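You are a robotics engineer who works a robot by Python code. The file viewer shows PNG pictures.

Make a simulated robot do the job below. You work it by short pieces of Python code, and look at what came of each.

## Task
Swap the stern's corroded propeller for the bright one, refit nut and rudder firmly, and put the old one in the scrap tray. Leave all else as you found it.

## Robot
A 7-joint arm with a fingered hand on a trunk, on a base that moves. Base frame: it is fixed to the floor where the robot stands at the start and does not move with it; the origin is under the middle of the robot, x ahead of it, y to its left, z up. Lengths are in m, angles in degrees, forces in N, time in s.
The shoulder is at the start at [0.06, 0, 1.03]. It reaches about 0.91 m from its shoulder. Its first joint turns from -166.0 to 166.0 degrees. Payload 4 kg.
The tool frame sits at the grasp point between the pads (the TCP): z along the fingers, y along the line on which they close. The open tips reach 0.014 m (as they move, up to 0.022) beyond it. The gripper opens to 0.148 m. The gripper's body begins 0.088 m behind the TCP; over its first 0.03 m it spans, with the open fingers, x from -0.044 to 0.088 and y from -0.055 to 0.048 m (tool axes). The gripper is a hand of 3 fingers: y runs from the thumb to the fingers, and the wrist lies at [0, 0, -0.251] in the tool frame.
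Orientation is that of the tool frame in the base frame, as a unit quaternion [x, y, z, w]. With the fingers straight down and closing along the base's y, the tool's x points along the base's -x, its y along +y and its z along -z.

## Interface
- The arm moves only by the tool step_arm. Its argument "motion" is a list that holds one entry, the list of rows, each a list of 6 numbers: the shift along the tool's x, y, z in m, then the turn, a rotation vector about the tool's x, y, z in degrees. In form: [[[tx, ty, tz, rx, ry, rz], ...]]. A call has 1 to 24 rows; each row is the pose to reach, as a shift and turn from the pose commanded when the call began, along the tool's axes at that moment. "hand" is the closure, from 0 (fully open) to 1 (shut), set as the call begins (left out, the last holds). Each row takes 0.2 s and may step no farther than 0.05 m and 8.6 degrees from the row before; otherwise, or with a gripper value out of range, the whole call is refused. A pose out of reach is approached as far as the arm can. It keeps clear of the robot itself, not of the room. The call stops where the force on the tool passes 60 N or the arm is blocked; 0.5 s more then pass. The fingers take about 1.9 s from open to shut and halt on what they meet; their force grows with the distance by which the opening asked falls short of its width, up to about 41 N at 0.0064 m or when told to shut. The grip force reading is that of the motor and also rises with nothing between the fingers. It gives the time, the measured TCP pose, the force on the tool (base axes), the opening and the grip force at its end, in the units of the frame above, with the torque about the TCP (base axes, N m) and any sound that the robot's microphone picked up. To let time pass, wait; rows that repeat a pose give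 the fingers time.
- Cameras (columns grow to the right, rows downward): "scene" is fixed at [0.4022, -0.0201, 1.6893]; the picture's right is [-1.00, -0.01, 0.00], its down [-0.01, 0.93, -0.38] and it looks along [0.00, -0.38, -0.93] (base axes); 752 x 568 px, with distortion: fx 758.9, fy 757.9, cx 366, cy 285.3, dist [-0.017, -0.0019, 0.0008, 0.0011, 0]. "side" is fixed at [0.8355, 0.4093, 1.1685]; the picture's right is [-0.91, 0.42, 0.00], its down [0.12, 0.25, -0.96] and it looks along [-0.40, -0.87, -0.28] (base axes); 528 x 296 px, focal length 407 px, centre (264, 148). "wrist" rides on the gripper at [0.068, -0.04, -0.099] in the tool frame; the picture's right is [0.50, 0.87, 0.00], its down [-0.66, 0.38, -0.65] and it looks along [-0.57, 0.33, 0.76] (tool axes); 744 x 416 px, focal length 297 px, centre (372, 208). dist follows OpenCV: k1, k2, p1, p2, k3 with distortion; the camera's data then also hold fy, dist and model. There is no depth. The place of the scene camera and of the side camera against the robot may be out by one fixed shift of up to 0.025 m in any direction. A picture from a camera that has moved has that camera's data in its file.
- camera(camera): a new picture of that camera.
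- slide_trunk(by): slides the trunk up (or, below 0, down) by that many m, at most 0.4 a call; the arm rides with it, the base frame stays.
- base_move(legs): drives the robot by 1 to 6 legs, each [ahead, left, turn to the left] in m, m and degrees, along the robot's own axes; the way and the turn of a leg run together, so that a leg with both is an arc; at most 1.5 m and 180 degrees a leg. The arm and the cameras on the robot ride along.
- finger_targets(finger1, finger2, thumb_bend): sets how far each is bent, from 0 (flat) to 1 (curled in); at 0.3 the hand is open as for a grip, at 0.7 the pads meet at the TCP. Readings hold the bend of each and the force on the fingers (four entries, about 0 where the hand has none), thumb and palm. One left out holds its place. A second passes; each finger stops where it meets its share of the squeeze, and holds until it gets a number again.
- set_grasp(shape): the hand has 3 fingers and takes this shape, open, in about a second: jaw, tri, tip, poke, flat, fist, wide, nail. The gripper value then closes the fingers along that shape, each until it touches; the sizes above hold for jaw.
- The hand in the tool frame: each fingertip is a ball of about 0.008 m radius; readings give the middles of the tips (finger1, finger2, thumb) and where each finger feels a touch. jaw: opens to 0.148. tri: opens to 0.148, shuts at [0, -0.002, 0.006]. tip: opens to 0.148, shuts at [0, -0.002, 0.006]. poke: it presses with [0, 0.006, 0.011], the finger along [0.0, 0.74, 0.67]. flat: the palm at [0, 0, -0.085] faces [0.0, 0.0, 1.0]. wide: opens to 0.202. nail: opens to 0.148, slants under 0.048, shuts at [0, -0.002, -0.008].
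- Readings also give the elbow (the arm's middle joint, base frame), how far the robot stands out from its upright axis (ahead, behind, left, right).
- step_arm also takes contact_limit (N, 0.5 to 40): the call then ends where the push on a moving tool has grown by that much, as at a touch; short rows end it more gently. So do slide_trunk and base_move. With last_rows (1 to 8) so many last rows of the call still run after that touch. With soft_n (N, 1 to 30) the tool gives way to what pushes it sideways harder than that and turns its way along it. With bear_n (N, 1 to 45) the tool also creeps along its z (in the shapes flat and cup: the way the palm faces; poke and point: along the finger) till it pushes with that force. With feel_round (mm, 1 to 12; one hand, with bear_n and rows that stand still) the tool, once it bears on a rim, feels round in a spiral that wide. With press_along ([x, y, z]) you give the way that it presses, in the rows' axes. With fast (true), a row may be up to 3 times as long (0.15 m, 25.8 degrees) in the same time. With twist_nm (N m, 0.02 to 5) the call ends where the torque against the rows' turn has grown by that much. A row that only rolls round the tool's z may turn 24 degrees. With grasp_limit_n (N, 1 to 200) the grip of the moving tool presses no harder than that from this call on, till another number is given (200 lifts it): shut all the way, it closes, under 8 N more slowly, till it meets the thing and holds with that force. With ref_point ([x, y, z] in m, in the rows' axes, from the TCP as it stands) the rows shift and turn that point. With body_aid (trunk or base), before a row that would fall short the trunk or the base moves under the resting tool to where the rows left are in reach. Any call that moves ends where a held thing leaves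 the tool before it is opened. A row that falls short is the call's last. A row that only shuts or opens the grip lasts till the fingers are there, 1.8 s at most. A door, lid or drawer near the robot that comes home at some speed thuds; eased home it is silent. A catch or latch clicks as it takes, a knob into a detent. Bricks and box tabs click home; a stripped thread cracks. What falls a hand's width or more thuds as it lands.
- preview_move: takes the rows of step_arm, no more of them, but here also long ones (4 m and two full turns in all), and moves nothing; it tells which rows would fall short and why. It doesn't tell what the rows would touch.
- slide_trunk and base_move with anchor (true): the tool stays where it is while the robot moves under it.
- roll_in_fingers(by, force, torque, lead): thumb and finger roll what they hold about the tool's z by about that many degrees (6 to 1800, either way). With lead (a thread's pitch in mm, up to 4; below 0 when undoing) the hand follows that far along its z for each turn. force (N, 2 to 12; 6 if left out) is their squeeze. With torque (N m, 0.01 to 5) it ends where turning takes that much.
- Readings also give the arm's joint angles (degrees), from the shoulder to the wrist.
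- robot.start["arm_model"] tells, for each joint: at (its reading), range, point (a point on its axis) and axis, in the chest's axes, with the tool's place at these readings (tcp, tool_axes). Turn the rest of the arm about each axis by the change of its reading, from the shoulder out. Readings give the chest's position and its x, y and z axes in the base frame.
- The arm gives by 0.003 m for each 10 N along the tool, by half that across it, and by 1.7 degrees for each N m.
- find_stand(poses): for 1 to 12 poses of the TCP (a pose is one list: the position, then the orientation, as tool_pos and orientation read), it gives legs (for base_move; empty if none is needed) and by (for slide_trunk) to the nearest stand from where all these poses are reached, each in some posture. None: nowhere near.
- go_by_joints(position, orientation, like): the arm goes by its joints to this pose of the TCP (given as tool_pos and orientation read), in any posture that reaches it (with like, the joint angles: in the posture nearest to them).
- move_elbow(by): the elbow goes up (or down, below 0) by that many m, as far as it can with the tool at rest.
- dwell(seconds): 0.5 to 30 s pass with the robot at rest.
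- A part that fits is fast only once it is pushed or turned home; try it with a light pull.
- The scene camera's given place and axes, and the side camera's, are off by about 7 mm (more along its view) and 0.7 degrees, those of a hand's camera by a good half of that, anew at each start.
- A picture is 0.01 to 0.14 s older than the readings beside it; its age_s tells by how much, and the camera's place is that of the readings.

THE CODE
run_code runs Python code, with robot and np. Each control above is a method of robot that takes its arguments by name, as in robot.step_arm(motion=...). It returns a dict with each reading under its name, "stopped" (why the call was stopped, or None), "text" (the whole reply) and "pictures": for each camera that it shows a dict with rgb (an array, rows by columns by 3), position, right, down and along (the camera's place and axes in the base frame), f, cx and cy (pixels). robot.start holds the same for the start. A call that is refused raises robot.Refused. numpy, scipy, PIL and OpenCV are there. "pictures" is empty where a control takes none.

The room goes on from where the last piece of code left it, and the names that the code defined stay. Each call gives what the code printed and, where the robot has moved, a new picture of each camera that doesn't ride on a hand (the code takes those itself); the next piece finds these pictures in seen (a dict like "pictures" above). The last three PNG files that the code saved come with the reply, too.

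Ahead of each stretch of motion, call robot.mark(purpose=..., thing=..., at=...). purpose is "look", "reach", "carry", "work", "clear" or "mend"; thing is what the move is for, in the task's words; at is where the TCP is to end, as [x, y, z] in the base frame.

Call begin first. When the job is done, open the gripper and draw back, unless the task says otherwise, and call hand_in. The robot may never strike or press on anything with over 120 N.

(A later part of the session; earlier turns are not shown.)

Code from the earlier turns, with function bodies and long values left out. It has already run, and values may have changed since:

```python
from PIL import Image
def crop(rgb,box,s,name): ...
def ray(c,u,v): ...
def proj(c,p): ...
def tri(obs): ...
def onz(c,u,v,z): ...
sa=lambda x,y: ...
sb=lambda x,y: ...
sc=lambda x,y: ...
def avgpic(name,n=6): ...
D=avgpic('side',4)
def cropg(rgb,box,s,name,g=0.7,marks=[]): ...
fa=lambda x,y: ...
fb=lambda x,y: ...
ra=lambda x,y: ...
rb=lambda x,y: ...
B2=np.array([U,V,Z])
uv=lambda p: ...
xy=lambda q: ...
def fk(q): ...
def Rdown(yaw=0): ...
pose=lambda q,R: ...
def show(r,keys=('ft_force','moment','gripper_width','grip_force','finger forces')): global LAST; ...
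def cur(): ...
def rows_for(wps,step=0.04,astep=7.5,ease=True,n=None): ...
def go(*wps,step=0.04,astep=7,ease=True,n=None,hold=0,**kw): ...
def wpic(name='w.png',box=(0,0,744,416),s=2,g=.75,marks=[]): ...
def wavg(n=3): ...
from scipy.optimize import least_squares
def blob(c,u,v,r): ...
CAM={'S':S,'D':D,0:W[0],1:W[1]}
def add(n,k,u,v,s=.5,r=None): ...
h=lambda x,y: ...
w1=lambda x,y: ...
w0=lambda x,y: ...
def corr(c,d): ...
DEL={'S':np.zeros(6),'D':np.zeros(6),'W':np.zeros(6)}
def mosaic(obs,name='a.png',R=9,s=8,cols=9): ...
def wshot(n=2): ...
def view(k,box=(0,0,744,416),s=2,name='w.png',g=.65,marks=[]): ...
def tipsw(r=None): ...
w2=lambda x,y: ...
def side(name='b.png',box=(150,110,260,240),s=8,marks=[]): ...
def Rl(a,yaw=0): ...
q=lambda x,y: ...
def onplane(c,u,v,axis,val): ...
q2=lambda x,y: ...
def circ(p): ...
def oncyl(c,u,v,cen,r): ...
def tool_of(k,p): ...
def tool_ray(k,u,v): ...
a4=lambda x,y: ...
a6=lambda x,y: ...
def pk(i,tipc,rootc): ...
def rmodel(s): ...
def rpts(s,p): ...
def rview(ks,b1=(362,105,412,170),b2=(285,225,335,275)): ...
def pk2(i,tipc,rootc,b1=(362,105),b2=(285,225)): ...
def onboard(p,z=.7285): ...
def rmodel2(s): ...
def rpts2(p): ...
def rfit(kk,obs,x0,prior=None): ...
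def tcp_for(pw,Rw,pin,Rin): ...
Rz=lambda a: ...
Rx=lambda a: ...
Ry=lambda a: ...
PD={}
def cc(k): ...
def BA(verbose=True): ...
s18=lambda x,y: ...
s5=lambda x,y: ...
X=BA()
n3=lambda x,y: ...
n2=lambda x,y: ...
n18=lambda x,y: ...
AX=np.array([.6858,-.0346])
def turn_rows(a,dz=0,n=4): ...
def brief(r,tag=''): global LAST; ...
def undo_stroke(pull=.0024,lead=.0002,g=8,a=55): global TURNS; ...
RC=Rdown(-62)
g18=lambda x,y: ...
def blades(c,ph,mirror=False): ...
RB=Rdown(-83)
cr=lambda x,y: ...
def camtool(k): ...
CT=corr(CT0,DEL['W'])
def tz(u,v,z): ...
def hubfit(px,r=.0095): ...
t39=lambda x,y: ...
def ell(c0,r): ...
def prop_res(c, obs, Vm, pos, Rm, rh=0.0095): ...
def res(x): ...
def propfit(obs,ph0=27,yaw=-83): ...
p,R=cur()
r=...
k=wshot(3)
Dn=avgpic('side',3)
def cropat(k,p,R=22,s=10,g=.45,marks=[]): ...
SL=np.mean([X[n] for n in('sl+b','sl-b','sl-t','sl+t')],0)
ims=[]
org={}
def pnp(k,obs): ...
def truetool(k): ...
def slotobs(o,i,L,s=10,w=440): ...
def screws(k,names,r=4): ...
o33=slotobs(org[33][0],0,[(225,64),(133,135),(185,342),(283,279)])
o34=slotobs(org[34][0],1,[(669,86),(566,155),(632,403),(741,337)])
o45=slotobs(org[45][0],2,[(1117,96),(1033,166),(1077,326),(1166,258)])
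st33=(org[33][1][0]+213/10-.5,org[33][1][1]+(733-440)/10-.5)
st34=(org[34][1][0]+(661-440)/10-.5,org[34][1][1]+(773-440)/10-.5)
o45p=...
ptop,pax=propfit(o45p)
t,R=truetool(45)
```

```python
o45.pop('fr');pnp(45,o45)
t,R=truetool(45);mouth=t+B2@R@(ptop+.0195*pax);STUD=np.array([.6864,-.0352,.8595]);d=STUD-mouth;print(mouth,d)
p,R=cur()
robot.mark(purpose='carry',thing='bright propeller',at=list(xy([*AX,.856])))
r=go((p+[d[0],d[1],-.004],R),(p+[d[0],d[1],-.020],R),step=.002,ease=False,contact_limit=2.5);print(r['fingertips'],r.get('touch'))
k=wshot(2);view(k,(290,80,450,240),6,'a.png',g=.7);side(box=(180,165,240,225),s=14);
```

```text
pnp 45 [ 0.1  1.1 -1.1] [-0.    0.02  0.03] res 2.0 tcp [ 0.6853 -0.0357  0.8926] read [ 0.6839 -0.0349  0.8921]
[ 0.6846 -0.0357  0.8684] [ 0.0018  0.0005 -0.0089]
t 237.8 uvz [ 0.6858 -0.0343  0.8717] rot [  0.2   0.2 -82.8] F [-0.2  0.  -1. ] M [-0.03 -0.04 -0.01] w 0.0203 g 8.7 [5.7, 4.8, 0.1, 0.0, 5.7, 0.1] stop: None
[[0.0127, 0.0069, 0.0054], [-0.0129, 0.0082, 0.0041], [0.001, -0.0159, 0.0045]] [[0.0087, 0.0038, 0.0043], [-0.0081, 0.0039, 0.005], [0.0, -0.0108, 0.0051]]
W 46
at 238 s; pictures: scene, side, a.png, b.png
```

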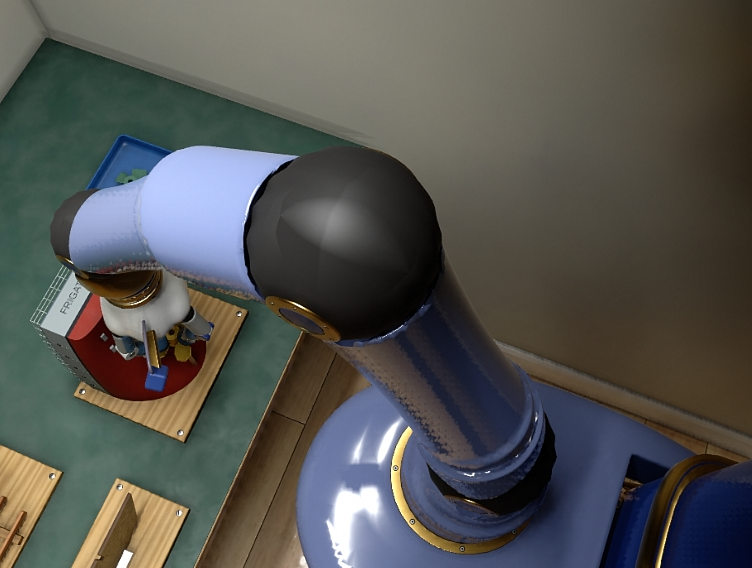

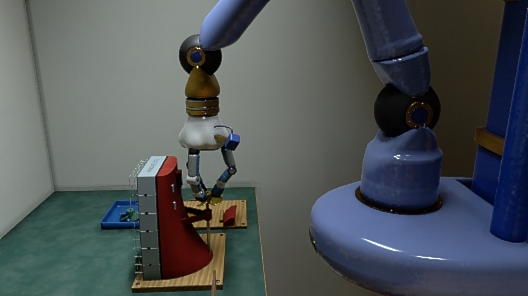

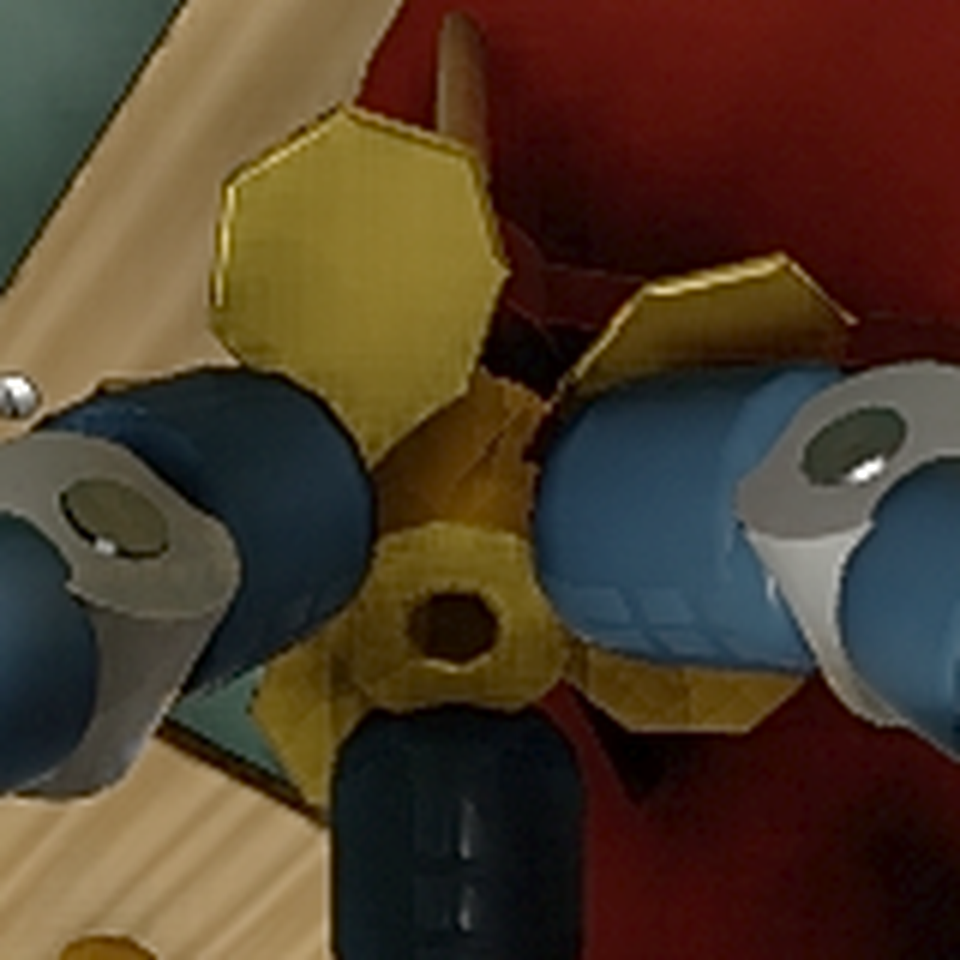

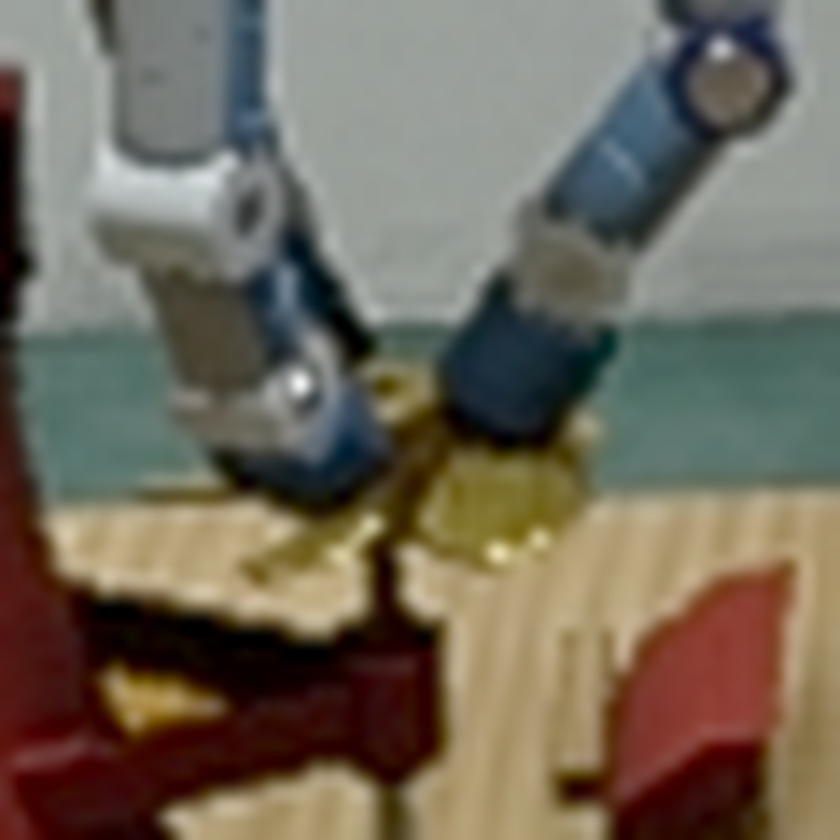

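```python
p,R=cur()
r=go((p+[0,0,-.022],R),step=.003,ease=False,contact_limit=4);print(r['fingertips'],r.get('touch'))
k=wshot(2);a=view(35,(290,80,450,240),5,None,g=.6);b=view(k,(290,80,450,240),5,None,g=.7);Image.fromarray(np.hstack([a,b])).save('a.png');side(box=(180,170,240,230),s=14);
```

```text
t 240.0 uvz [ 0.6864 -0.0349  0.8541] rot [  0.2   0.2 -82.8] F [-0.4  0.5  0.2] M [-0.04  0.01 -0.03] w 0.0208 g 7.9 [5.8, 4.9, 0.0, 0.0, 6.1, 0.0] stop: stopped in row 8: the force on the tool changed by as much as was asked; the commanded pose now lies on the row's line, as far along as the tool got
[[0.0131, 0.0075, 0.0034], [-0.0129, 0.0082, 0.0041], [0.001, -0.0159, 0.0045]] [[0.0087, 0.0037, 0.0043], [-0.0078, 0.0043, 0.0044], [0.0003, -0.0111, 0.0062]]
W 47
at 240 s; pictures: scene, side, a.png, b.png
```

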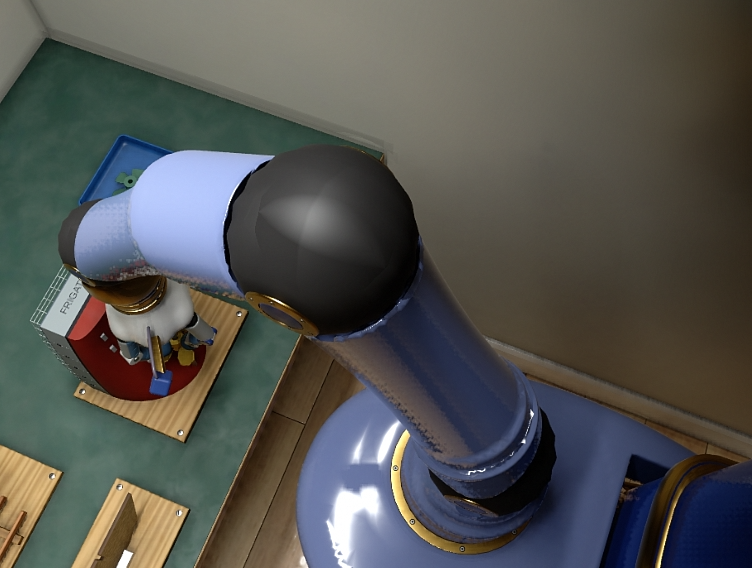

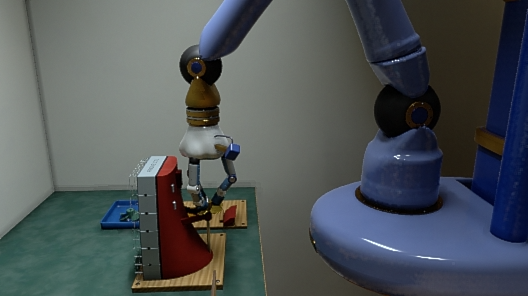

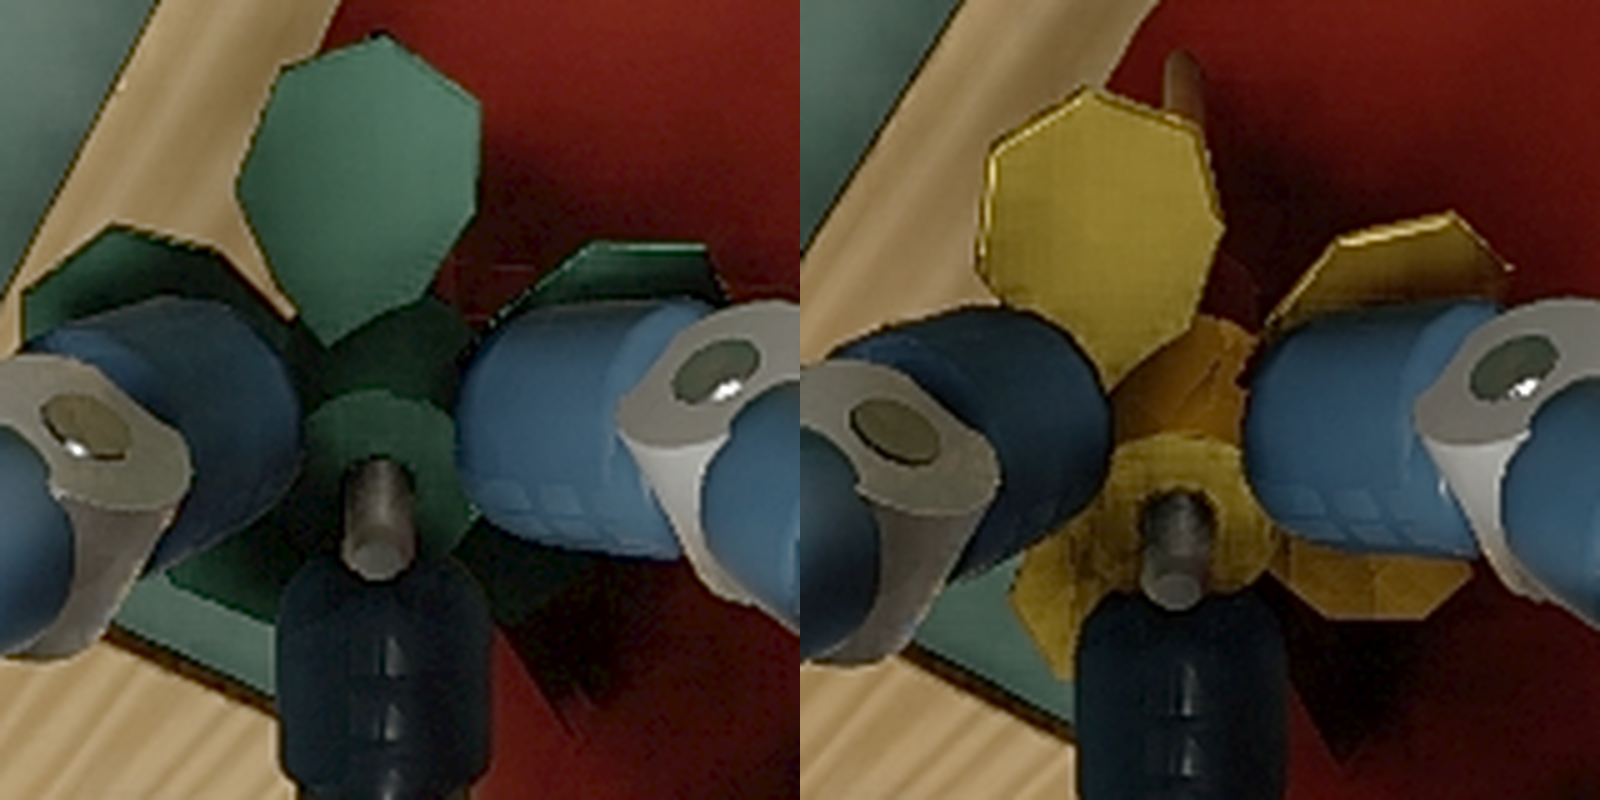

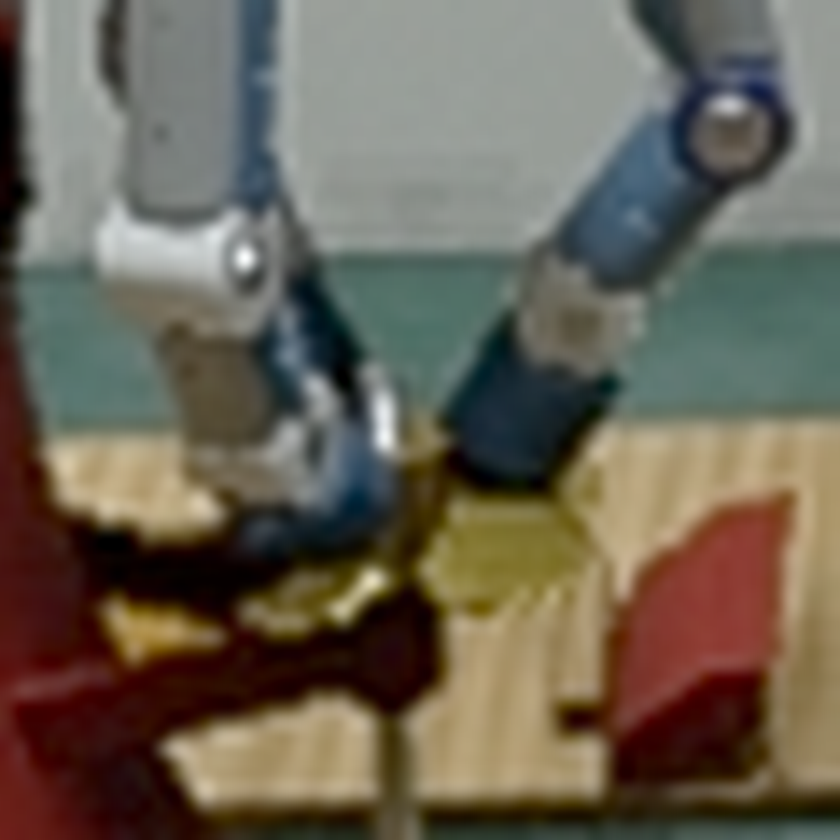

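```python
r=show(robot.step_arm(motion=[[[0,0,z,0,0,0] for z in (.0012,.0024,.0034,.0034,.0034)]]));print(uv(r['mean force']))
k=wshot(2);a=view(k,(290,80,450,240),5,None,g=.7)
robot.mark(purpose='clear',thing='bright propeller',at=list(xy([*AX,.89])))
r=show(robot.step_arm(motion=[[[0,0,z,0,0,0] for z in (0,-.004,-.010,-.017)]],hand=0.79))
k=wshot(2);b=view(k,(290,80,450,240),5,None,g=.7);Image.fromarray(np.hstack([a,b])).save('a.png')
a=view(33,(335,130,400,195),12,None,g=.5);b=view(k,(335,130,400,195),12,None,g=.7);Image.fromarray(np.hstack([a,b])).save('b.png')
```

```text
t 241.1 uvz [ 0.6856 -0.0359  0.8545] rot [  0.2   0.2 -82.8] F [-1.5 -0.2  9.1] M [ 0.   -0.01 -0.01] w 0.0206 g 7.8 [9.1, 9.1, 0.0, 0.1, 7.7, 0.0] stop: None
[-1.3173 -0.0605  8.66  ]
W 48
t 244.1 uvz [ 0.685  -0.0344  0.8683] rot [  0.2   0.2 -82.8] F [ 0.6  0.2 -0.7] M [ 0.01  0.01 -0.02] w 0.03 g 0.1 [0.0, 0.0, 0.0, 0.0, 0.0, 0.1] stop: None
W 49
at 244 s; pictures: scene, side, a.png, b.png
```

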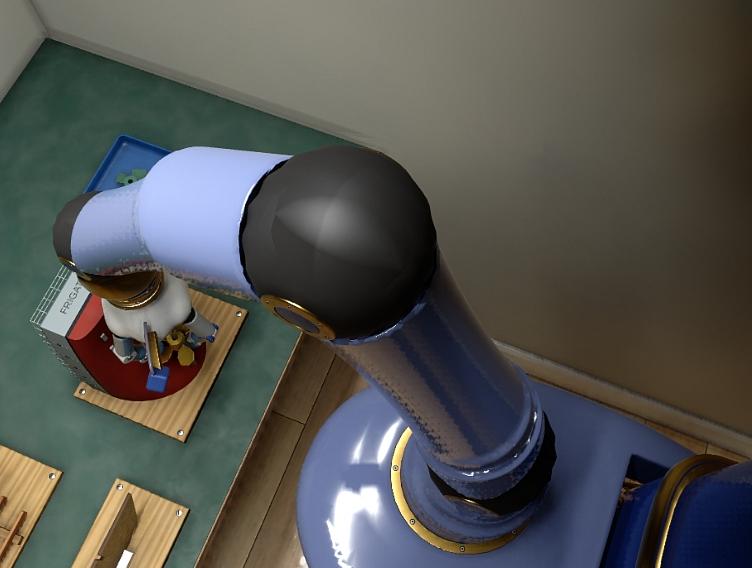

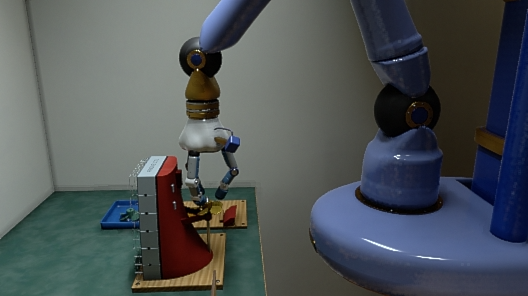

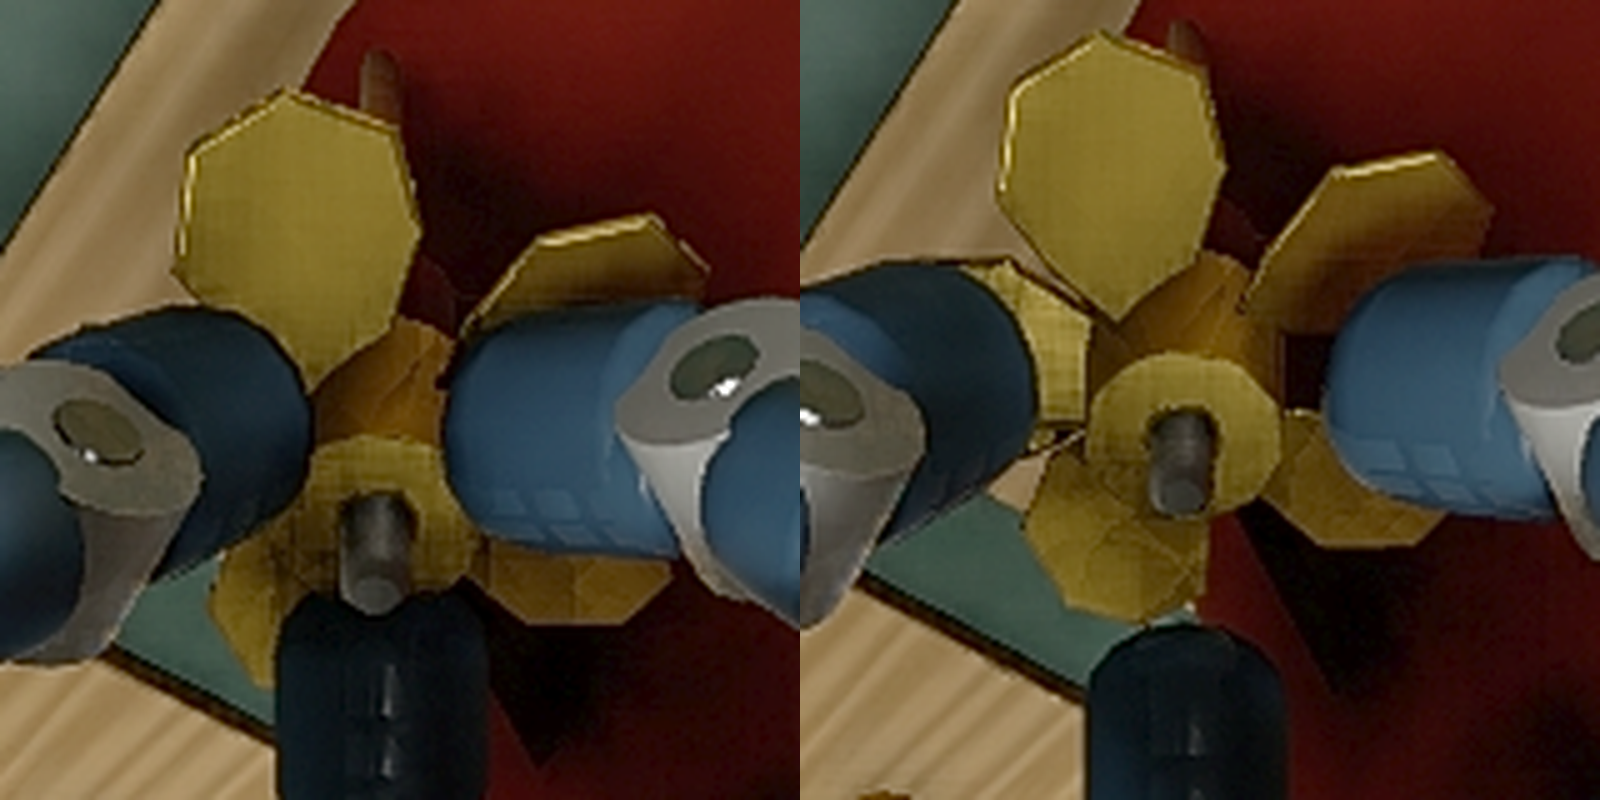

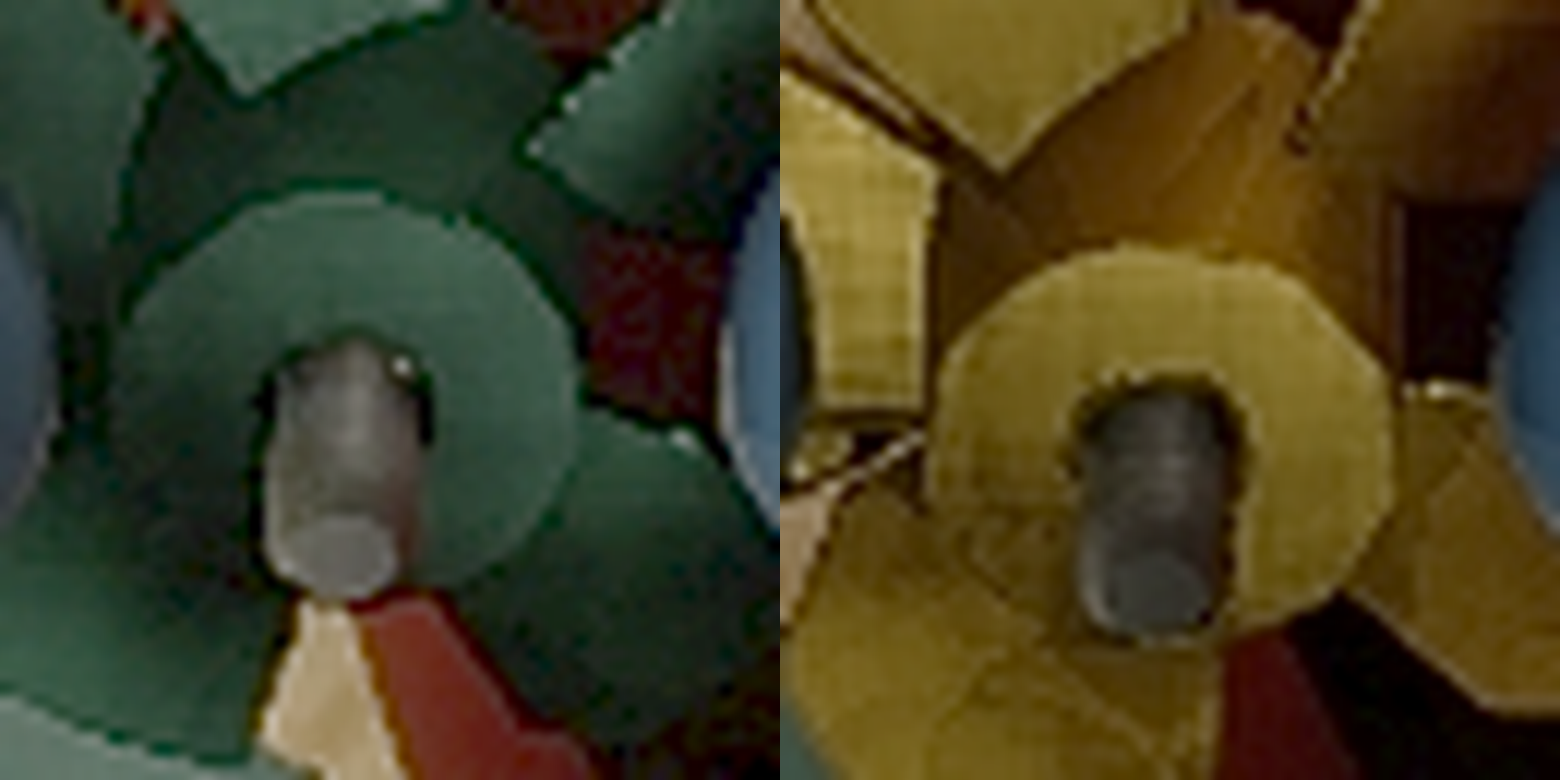

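```python
knew=k
p,R=cur();NP=np.array([.7404,-.2282])
robot.mark(purpose='reach',thing='nut',at=list(xy([*NP,.743])))
r=go((p+[0,0,.018],R),([.682,-.09,.89],Rdown(-78)),([.695,-.17,.868],Rdown(-70)),([*NP,.80],RC),([*NP,.768],RC),step=.033,hand=0.77)
k=wshot(2);view(k,(290,80,450,240),6,'a.png',g=.7,marks=[[*NP,.7262],[*NP,.739]])
Dn=avgpic('side',3);a=cropg(D['rgb'],(185,180,235,230),14,None,.6);b=cropg(Dn['rgb'],(185,180,235,230),14,None,.6);Image.fromarray(np.hstack([a,b])).save('b.png')
```

```text
t 246.8 uvz [ 0.7406 -0.2276  0.7673] rot [ -0.1  -0.  -62. ] F [ 0.4 -0.2 -0.5] M [-0.02  0.02  0.01] w 0.0333 g 0.2 [0.1, 0.0, 0.0, 0.1, 0.0, 0.1] stop: None
W 50
at 247 s; pictures: scene, side, a.png, b.png
```

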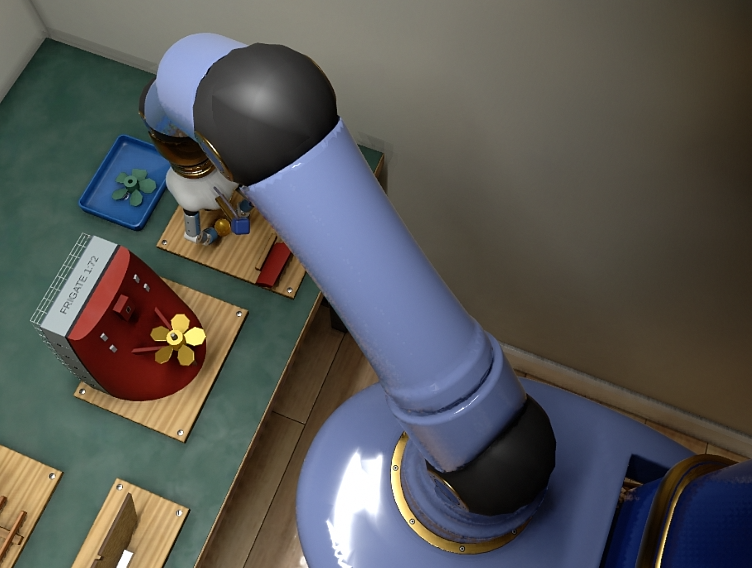

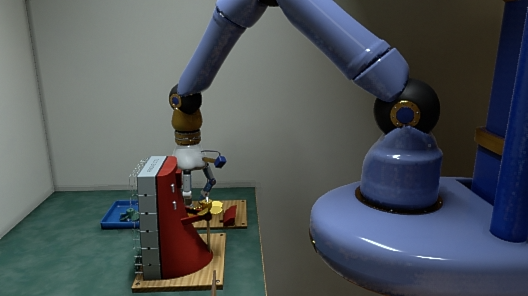

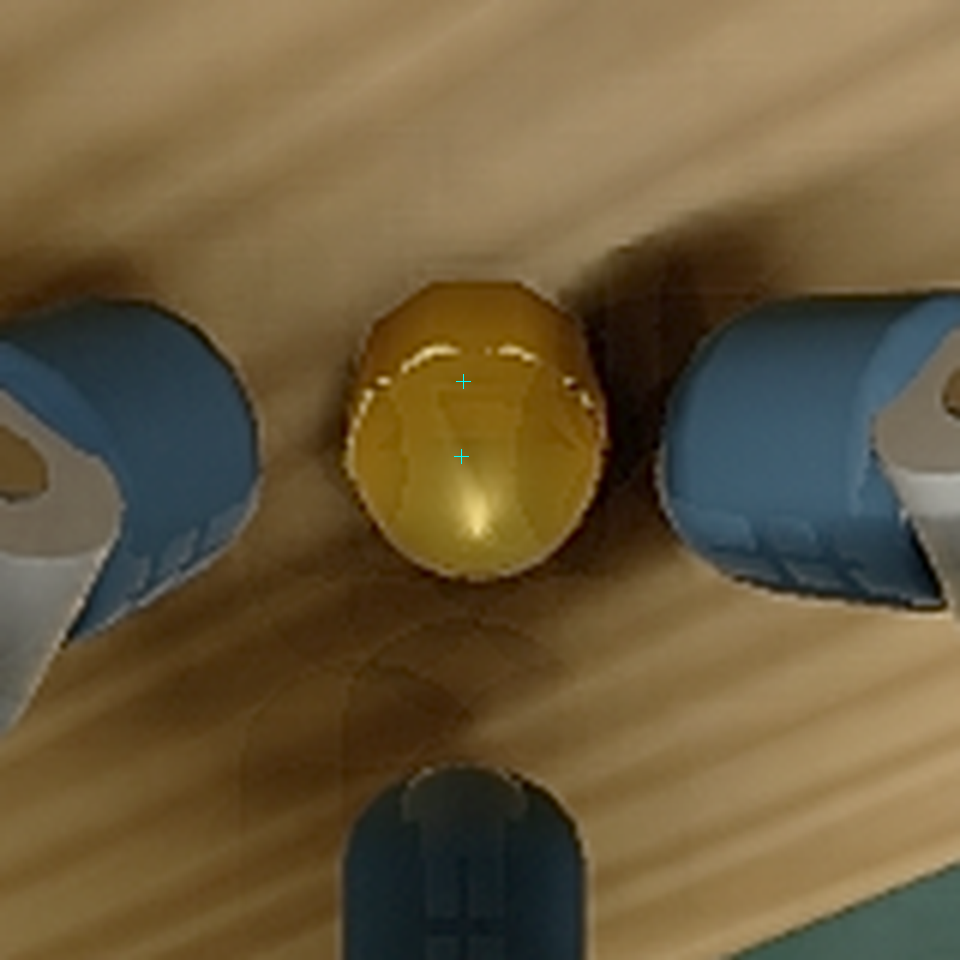

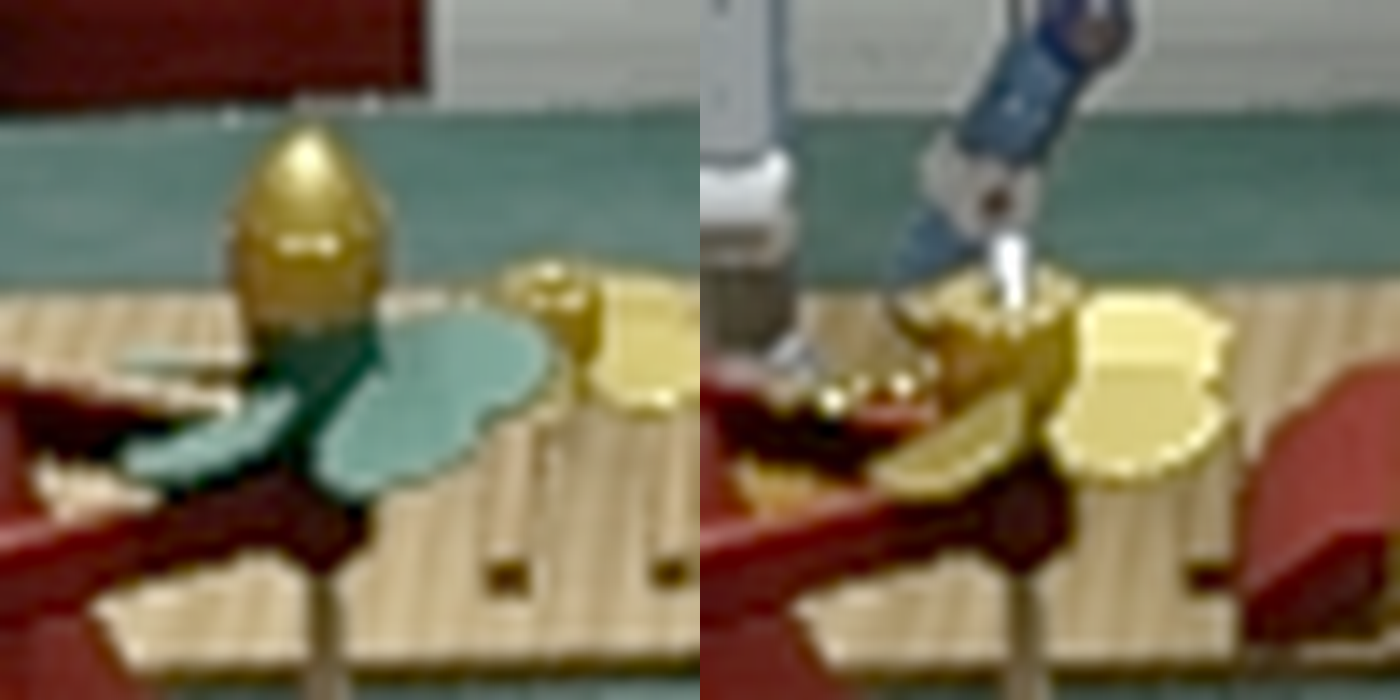

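```python
def nutfit(top,bot,z0,r=.0104,H=.0125,sz=.001):
    f=lambda x:np.array([(np.linalg.norm(tz(*p_,x[2])[:2]-x[:2])-r)/.0003 for p_ in top]+[(np.linalg.norm(tz(*p_,x[2]+H)[:2]-x[:2])-r)/.0003 for p_ in bot]+[(x[2]-z0)/sz])
    s_=least_squares(f,[0,0,z0],x_scale=.001);print('nut',s_.x,np.std(s_.fun).round(2));return s_.x
x=nutfit([cr(*p_) for p_ in [(346,450),(368,392),(410,360),(445,346),(510,347),(577,385),(607,430)]],[cr(*p_) for p_ in [(375,322),(433,282),(478,280),(520,282),(580,322)]],.7673-.739)
rows=[[x[0]*min(1,i/2),x[1]*min(1,i/2),z,0,0,0] for i,z in enumerate((.005,.010,.015,.019,.022,.025,.028),1)]
r=show(robot.step_arm(motion=[rows],contact_limit=2))
r=show(robot.step_arm(motion=[[[0,0,-.0003,0,0,0]]*5],hand=1,grasp_limit_n=8));print(r['fingertips'],r.get('touch'))
k=wshot(2);view(k,(290,80,450,240),6,'a.png',g=.7);
```

```text
nut [0.001  0.0004 0.0275] 0.91
t 248.7 uvz [ 0.7397 -0.2278  0.7433] rot [ -0.2  -0.  -62. ] F [-0.3  0.6  1.2] M [0.   0.   0.01] w 0.0339 g 0.0 [0.3, 0.7, 0.1, 0.1, 0.0, 0.1] stop: stopped in row 7: the force on the tool changed by as much as was asked; the commanded pose now lies on the row's line, as far along as the tool got
t 250.1 uvz [ 0.7402 -0.2282  0.7442] rot [ -0.1  -0.  -62. ] F [-1.1 -0.1 -1. ] M [ 0.02  0.01 -0.01] w 0.0156 g 5.7 [5.6, 4.7, 0.1, 0.0, 5.5, 0.1] stop: None
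[[0.016, 0.0093, 0.0052], [-0.0129, 0.0078, 0.0064], [-0.0008, -0.0148, 0.0055]] [[0.0109, 0.0054, 0.0058], [-0.0088, 0.0049, 0.006], [0.0014, -0.0098, 0.0062]]
W 51
at 250 s; pictures: scene, side, a.png
```

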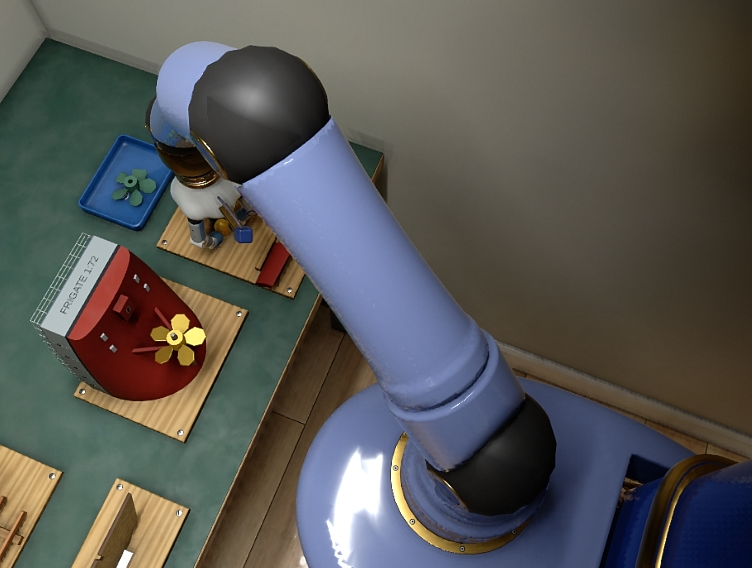

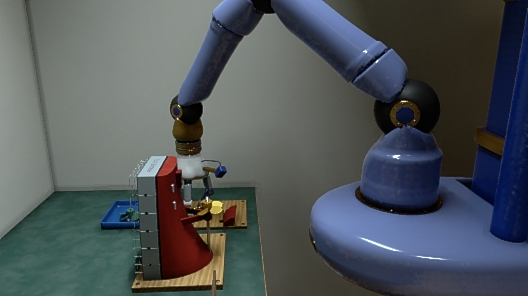

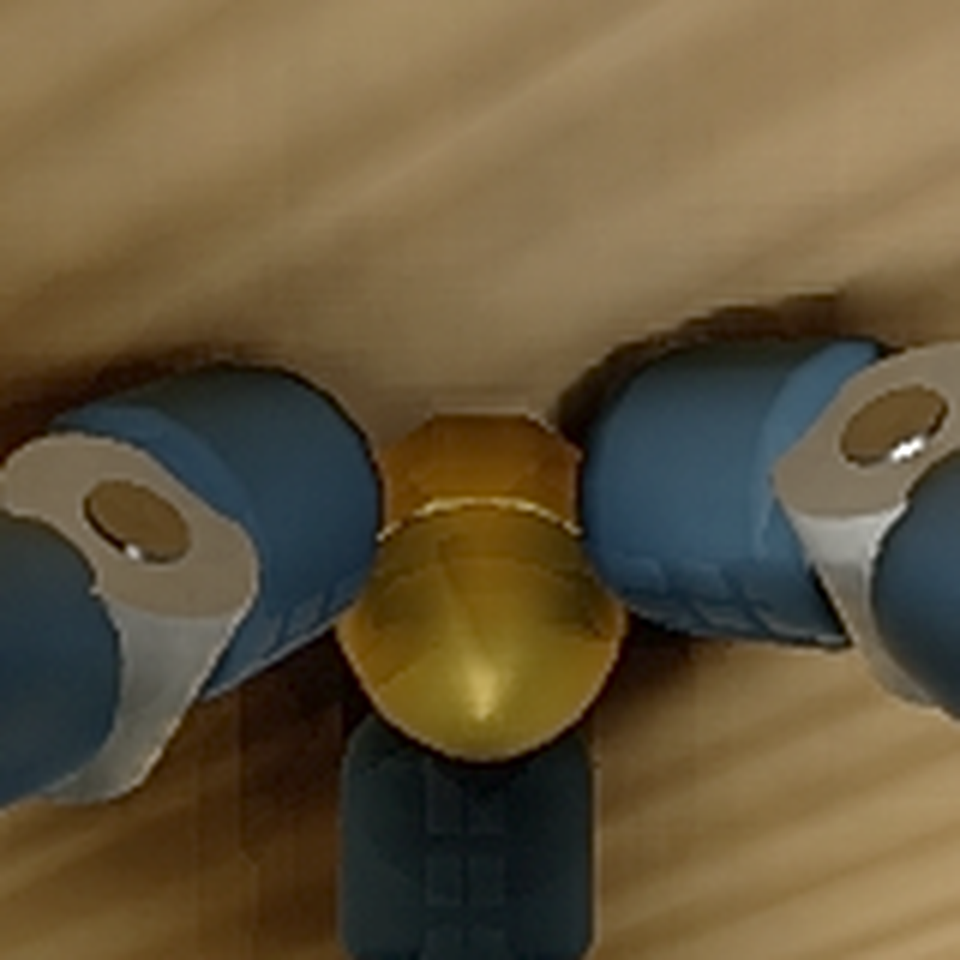

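```python
p,R=cur()
robot.mark(purpose='carry',thing='nut',at=list(xy([*AX,.87])))
off=B2@RC@np.array([.0013,.0006,0])
tg=STUD[:2]-off[:2]
r=go((p+[0,0,.03],R),([.72,-.20,.83],RC),([.685,-.135,.892],RC),([tg[0]-.002,tg[1]-.012,.898],RC),([*tg,.887],RC),step=.028);print(r['fingertips'],r.get('touch'))
k=wshot(3);view(k,g=.6);a=view(k,(290,80,450,240),6,None,g=.7);b,o1=cropat(k,SL,R=32,s=15);Image.fromarray(np.hstack([a,b])).save('a.png');print(o1);Dn=avgpic('side',3);cropg(Dn['rgb'],(180,165,240,225),14,'b.png',.65);
```

```text
t 253.3 uvz [ 0.6869 -0.0352  0.8855] rot [ -0.1   0.1 -62.2] F [ 0.1 -0.1 -0.9] M [-0.03  0.03 -0.04] w 0.0156 g 8.0 [7.4, 5.8, 0.1, 0.1, 7.6, 0.0] stop: None
[[0.0169, 0.0076, 0.0065], [-0.0135, 0.0071, 0.005], [-0.0001, -0.0159, 0.0059]] [[0.0126, 0.0052, 0.0058], [-0.0078, 0.0048, 0.0061], [0.0009, -0.0106, 0.0064]]
W 52
(383, 233)
at 253 s; pictures: scene, side, w.png, a.png, b.png
```

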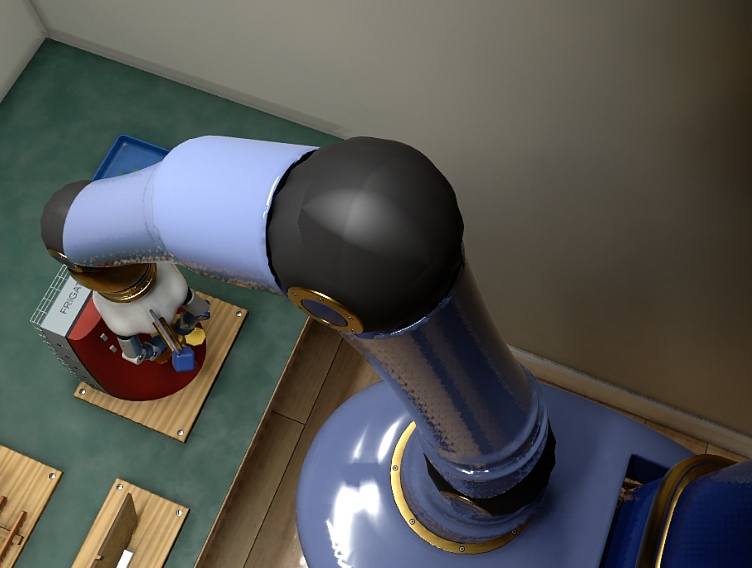

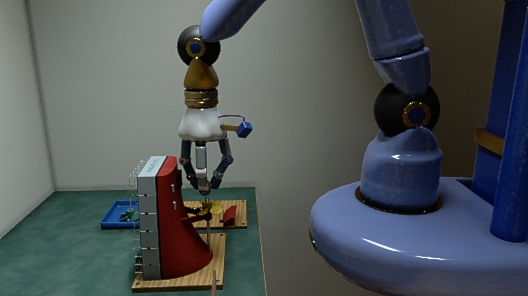

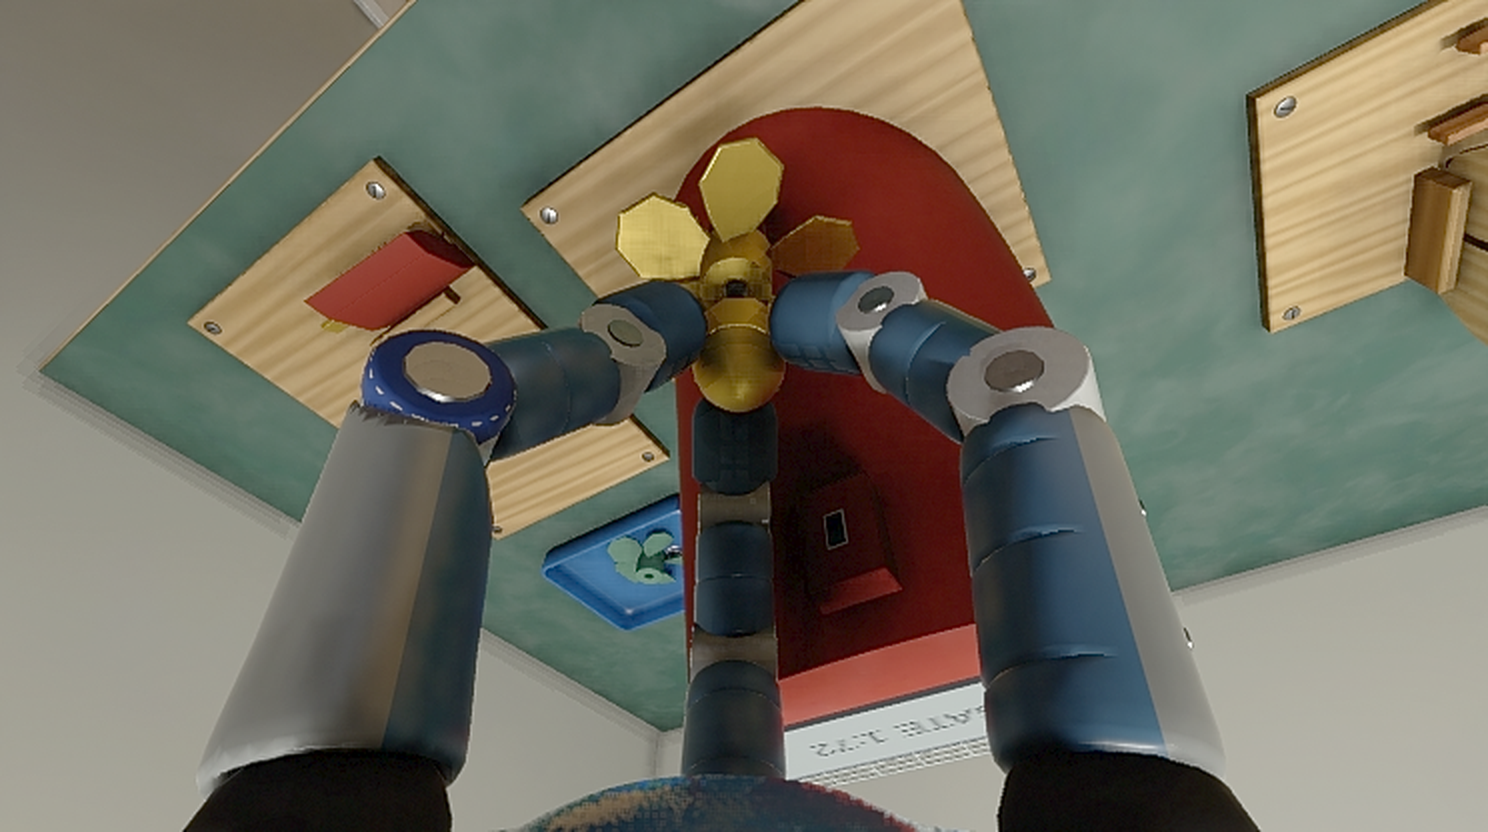

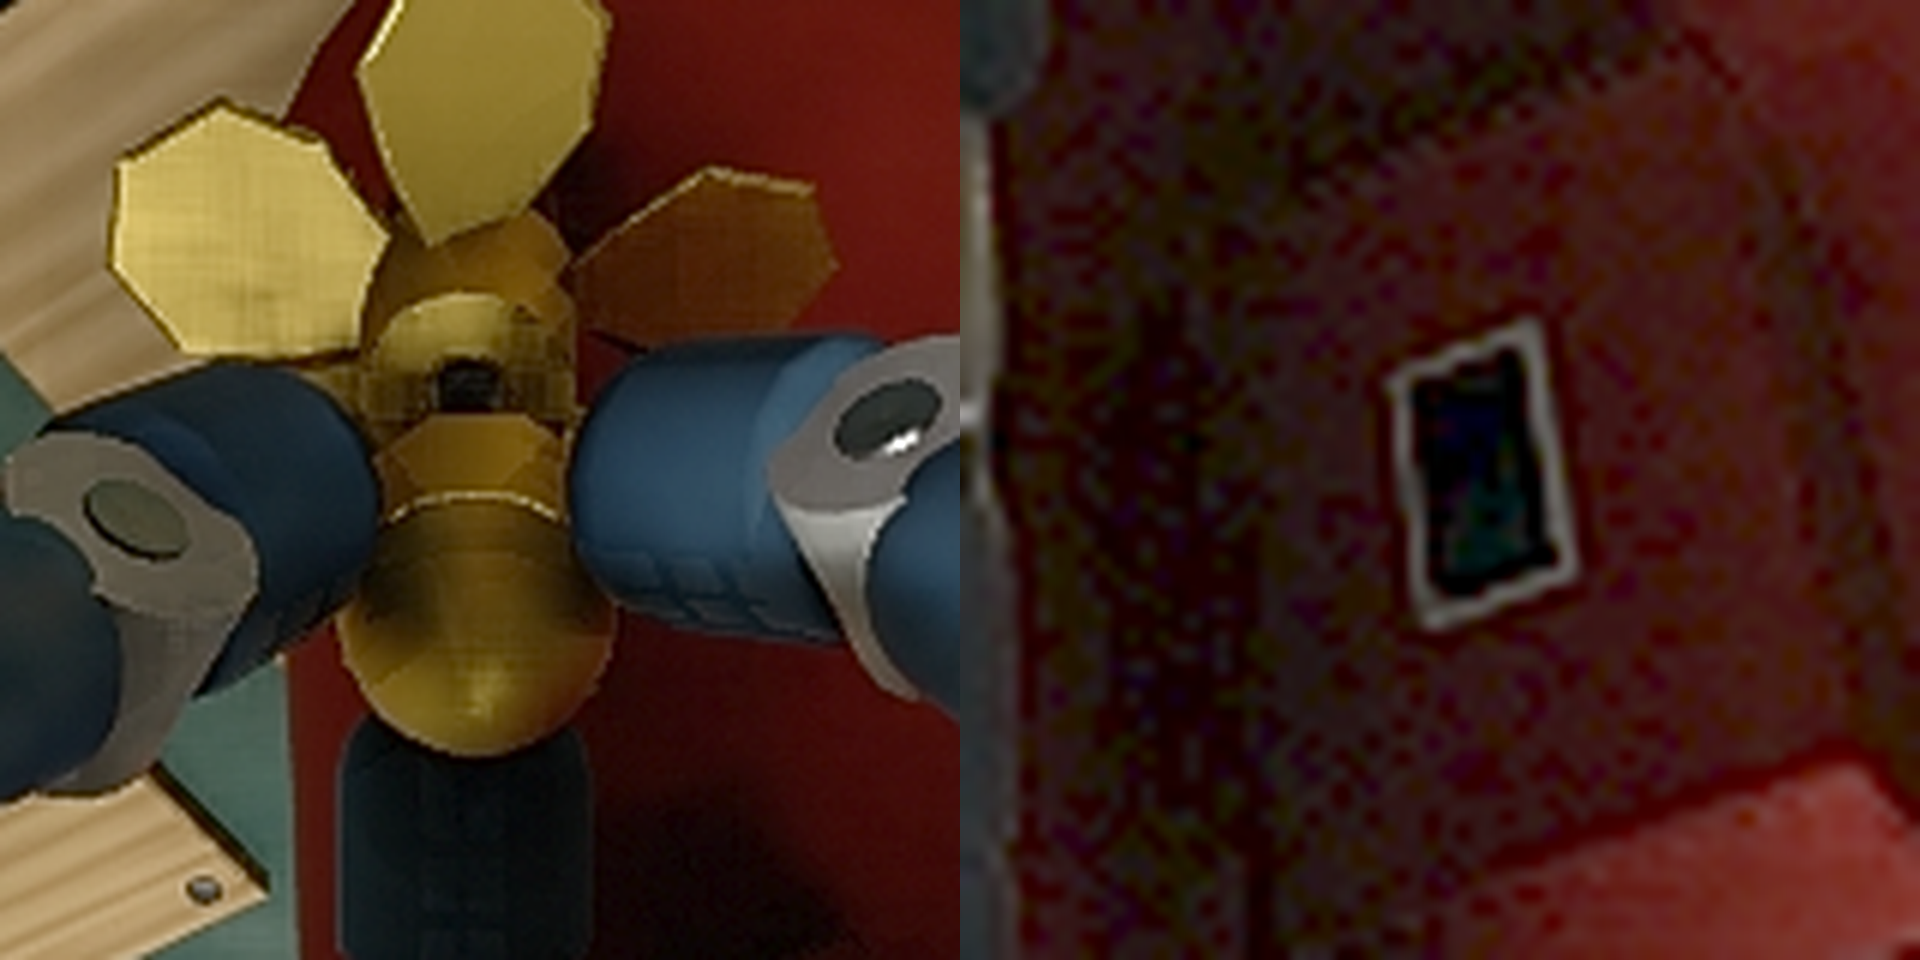

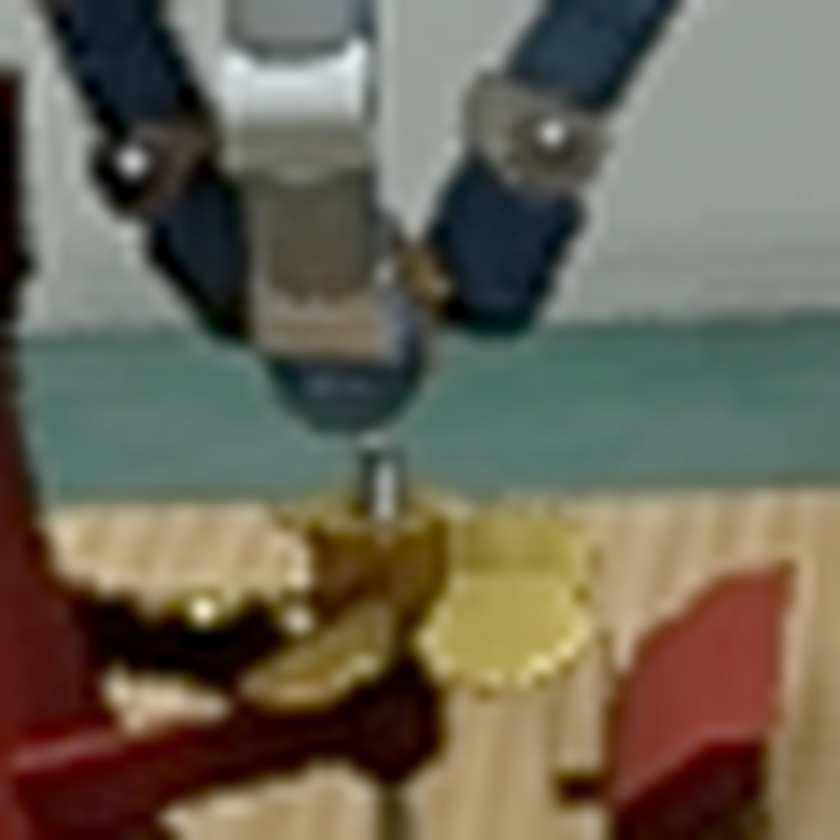

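```python
o52={n:(383+(x_-960)/15-.5,233+y_/15-.5) for n,(x_,y_) in zip(('sl+b','sl-b','sl-t','sl+t'),[(1538,313),(1384,376),(1425,637),(1585,581)])}
o52.update(sff=h(548,215),pnf=h(375,190),pff=h(211,328),pnb=cr(204,888),fr=h(1285,106))
pnp(52,o52)
xn=nutfit([cr(*p_) for p_ in [(385,520),(420,500),(470,492),(520,497),(562,520),(336,615),(617,610)]],[cr(*p_) for p_ in [(390,448),(435,417),(478,414),(520,415),(565,442)]],.0045)
t,R=truetool(52);nb=t+B2@R@(xn+[0,0,.0125]);print(nb,STUD-nb)
print('hub',uv(onz(cc(52),*cr(467,380),.8495)))
```

```text
pnp 52 [-0.6  0.8  0.6] [-0.02 -0.07  0.12] res 1.2 tcp [ 0.6874 -0.0355  0.8875] read [ 0.6869 -0.0352  0.8855]
nut [0.0005 0.0008 0.0058] 1.28
[ 0.6879 -0.0347  0.8691] [-0.0015 -0.0005 -0.0096]
hub [ 0.6855 -0.0343  0.8495]
at 253 s; pictures: none, as the robot has not moved
```

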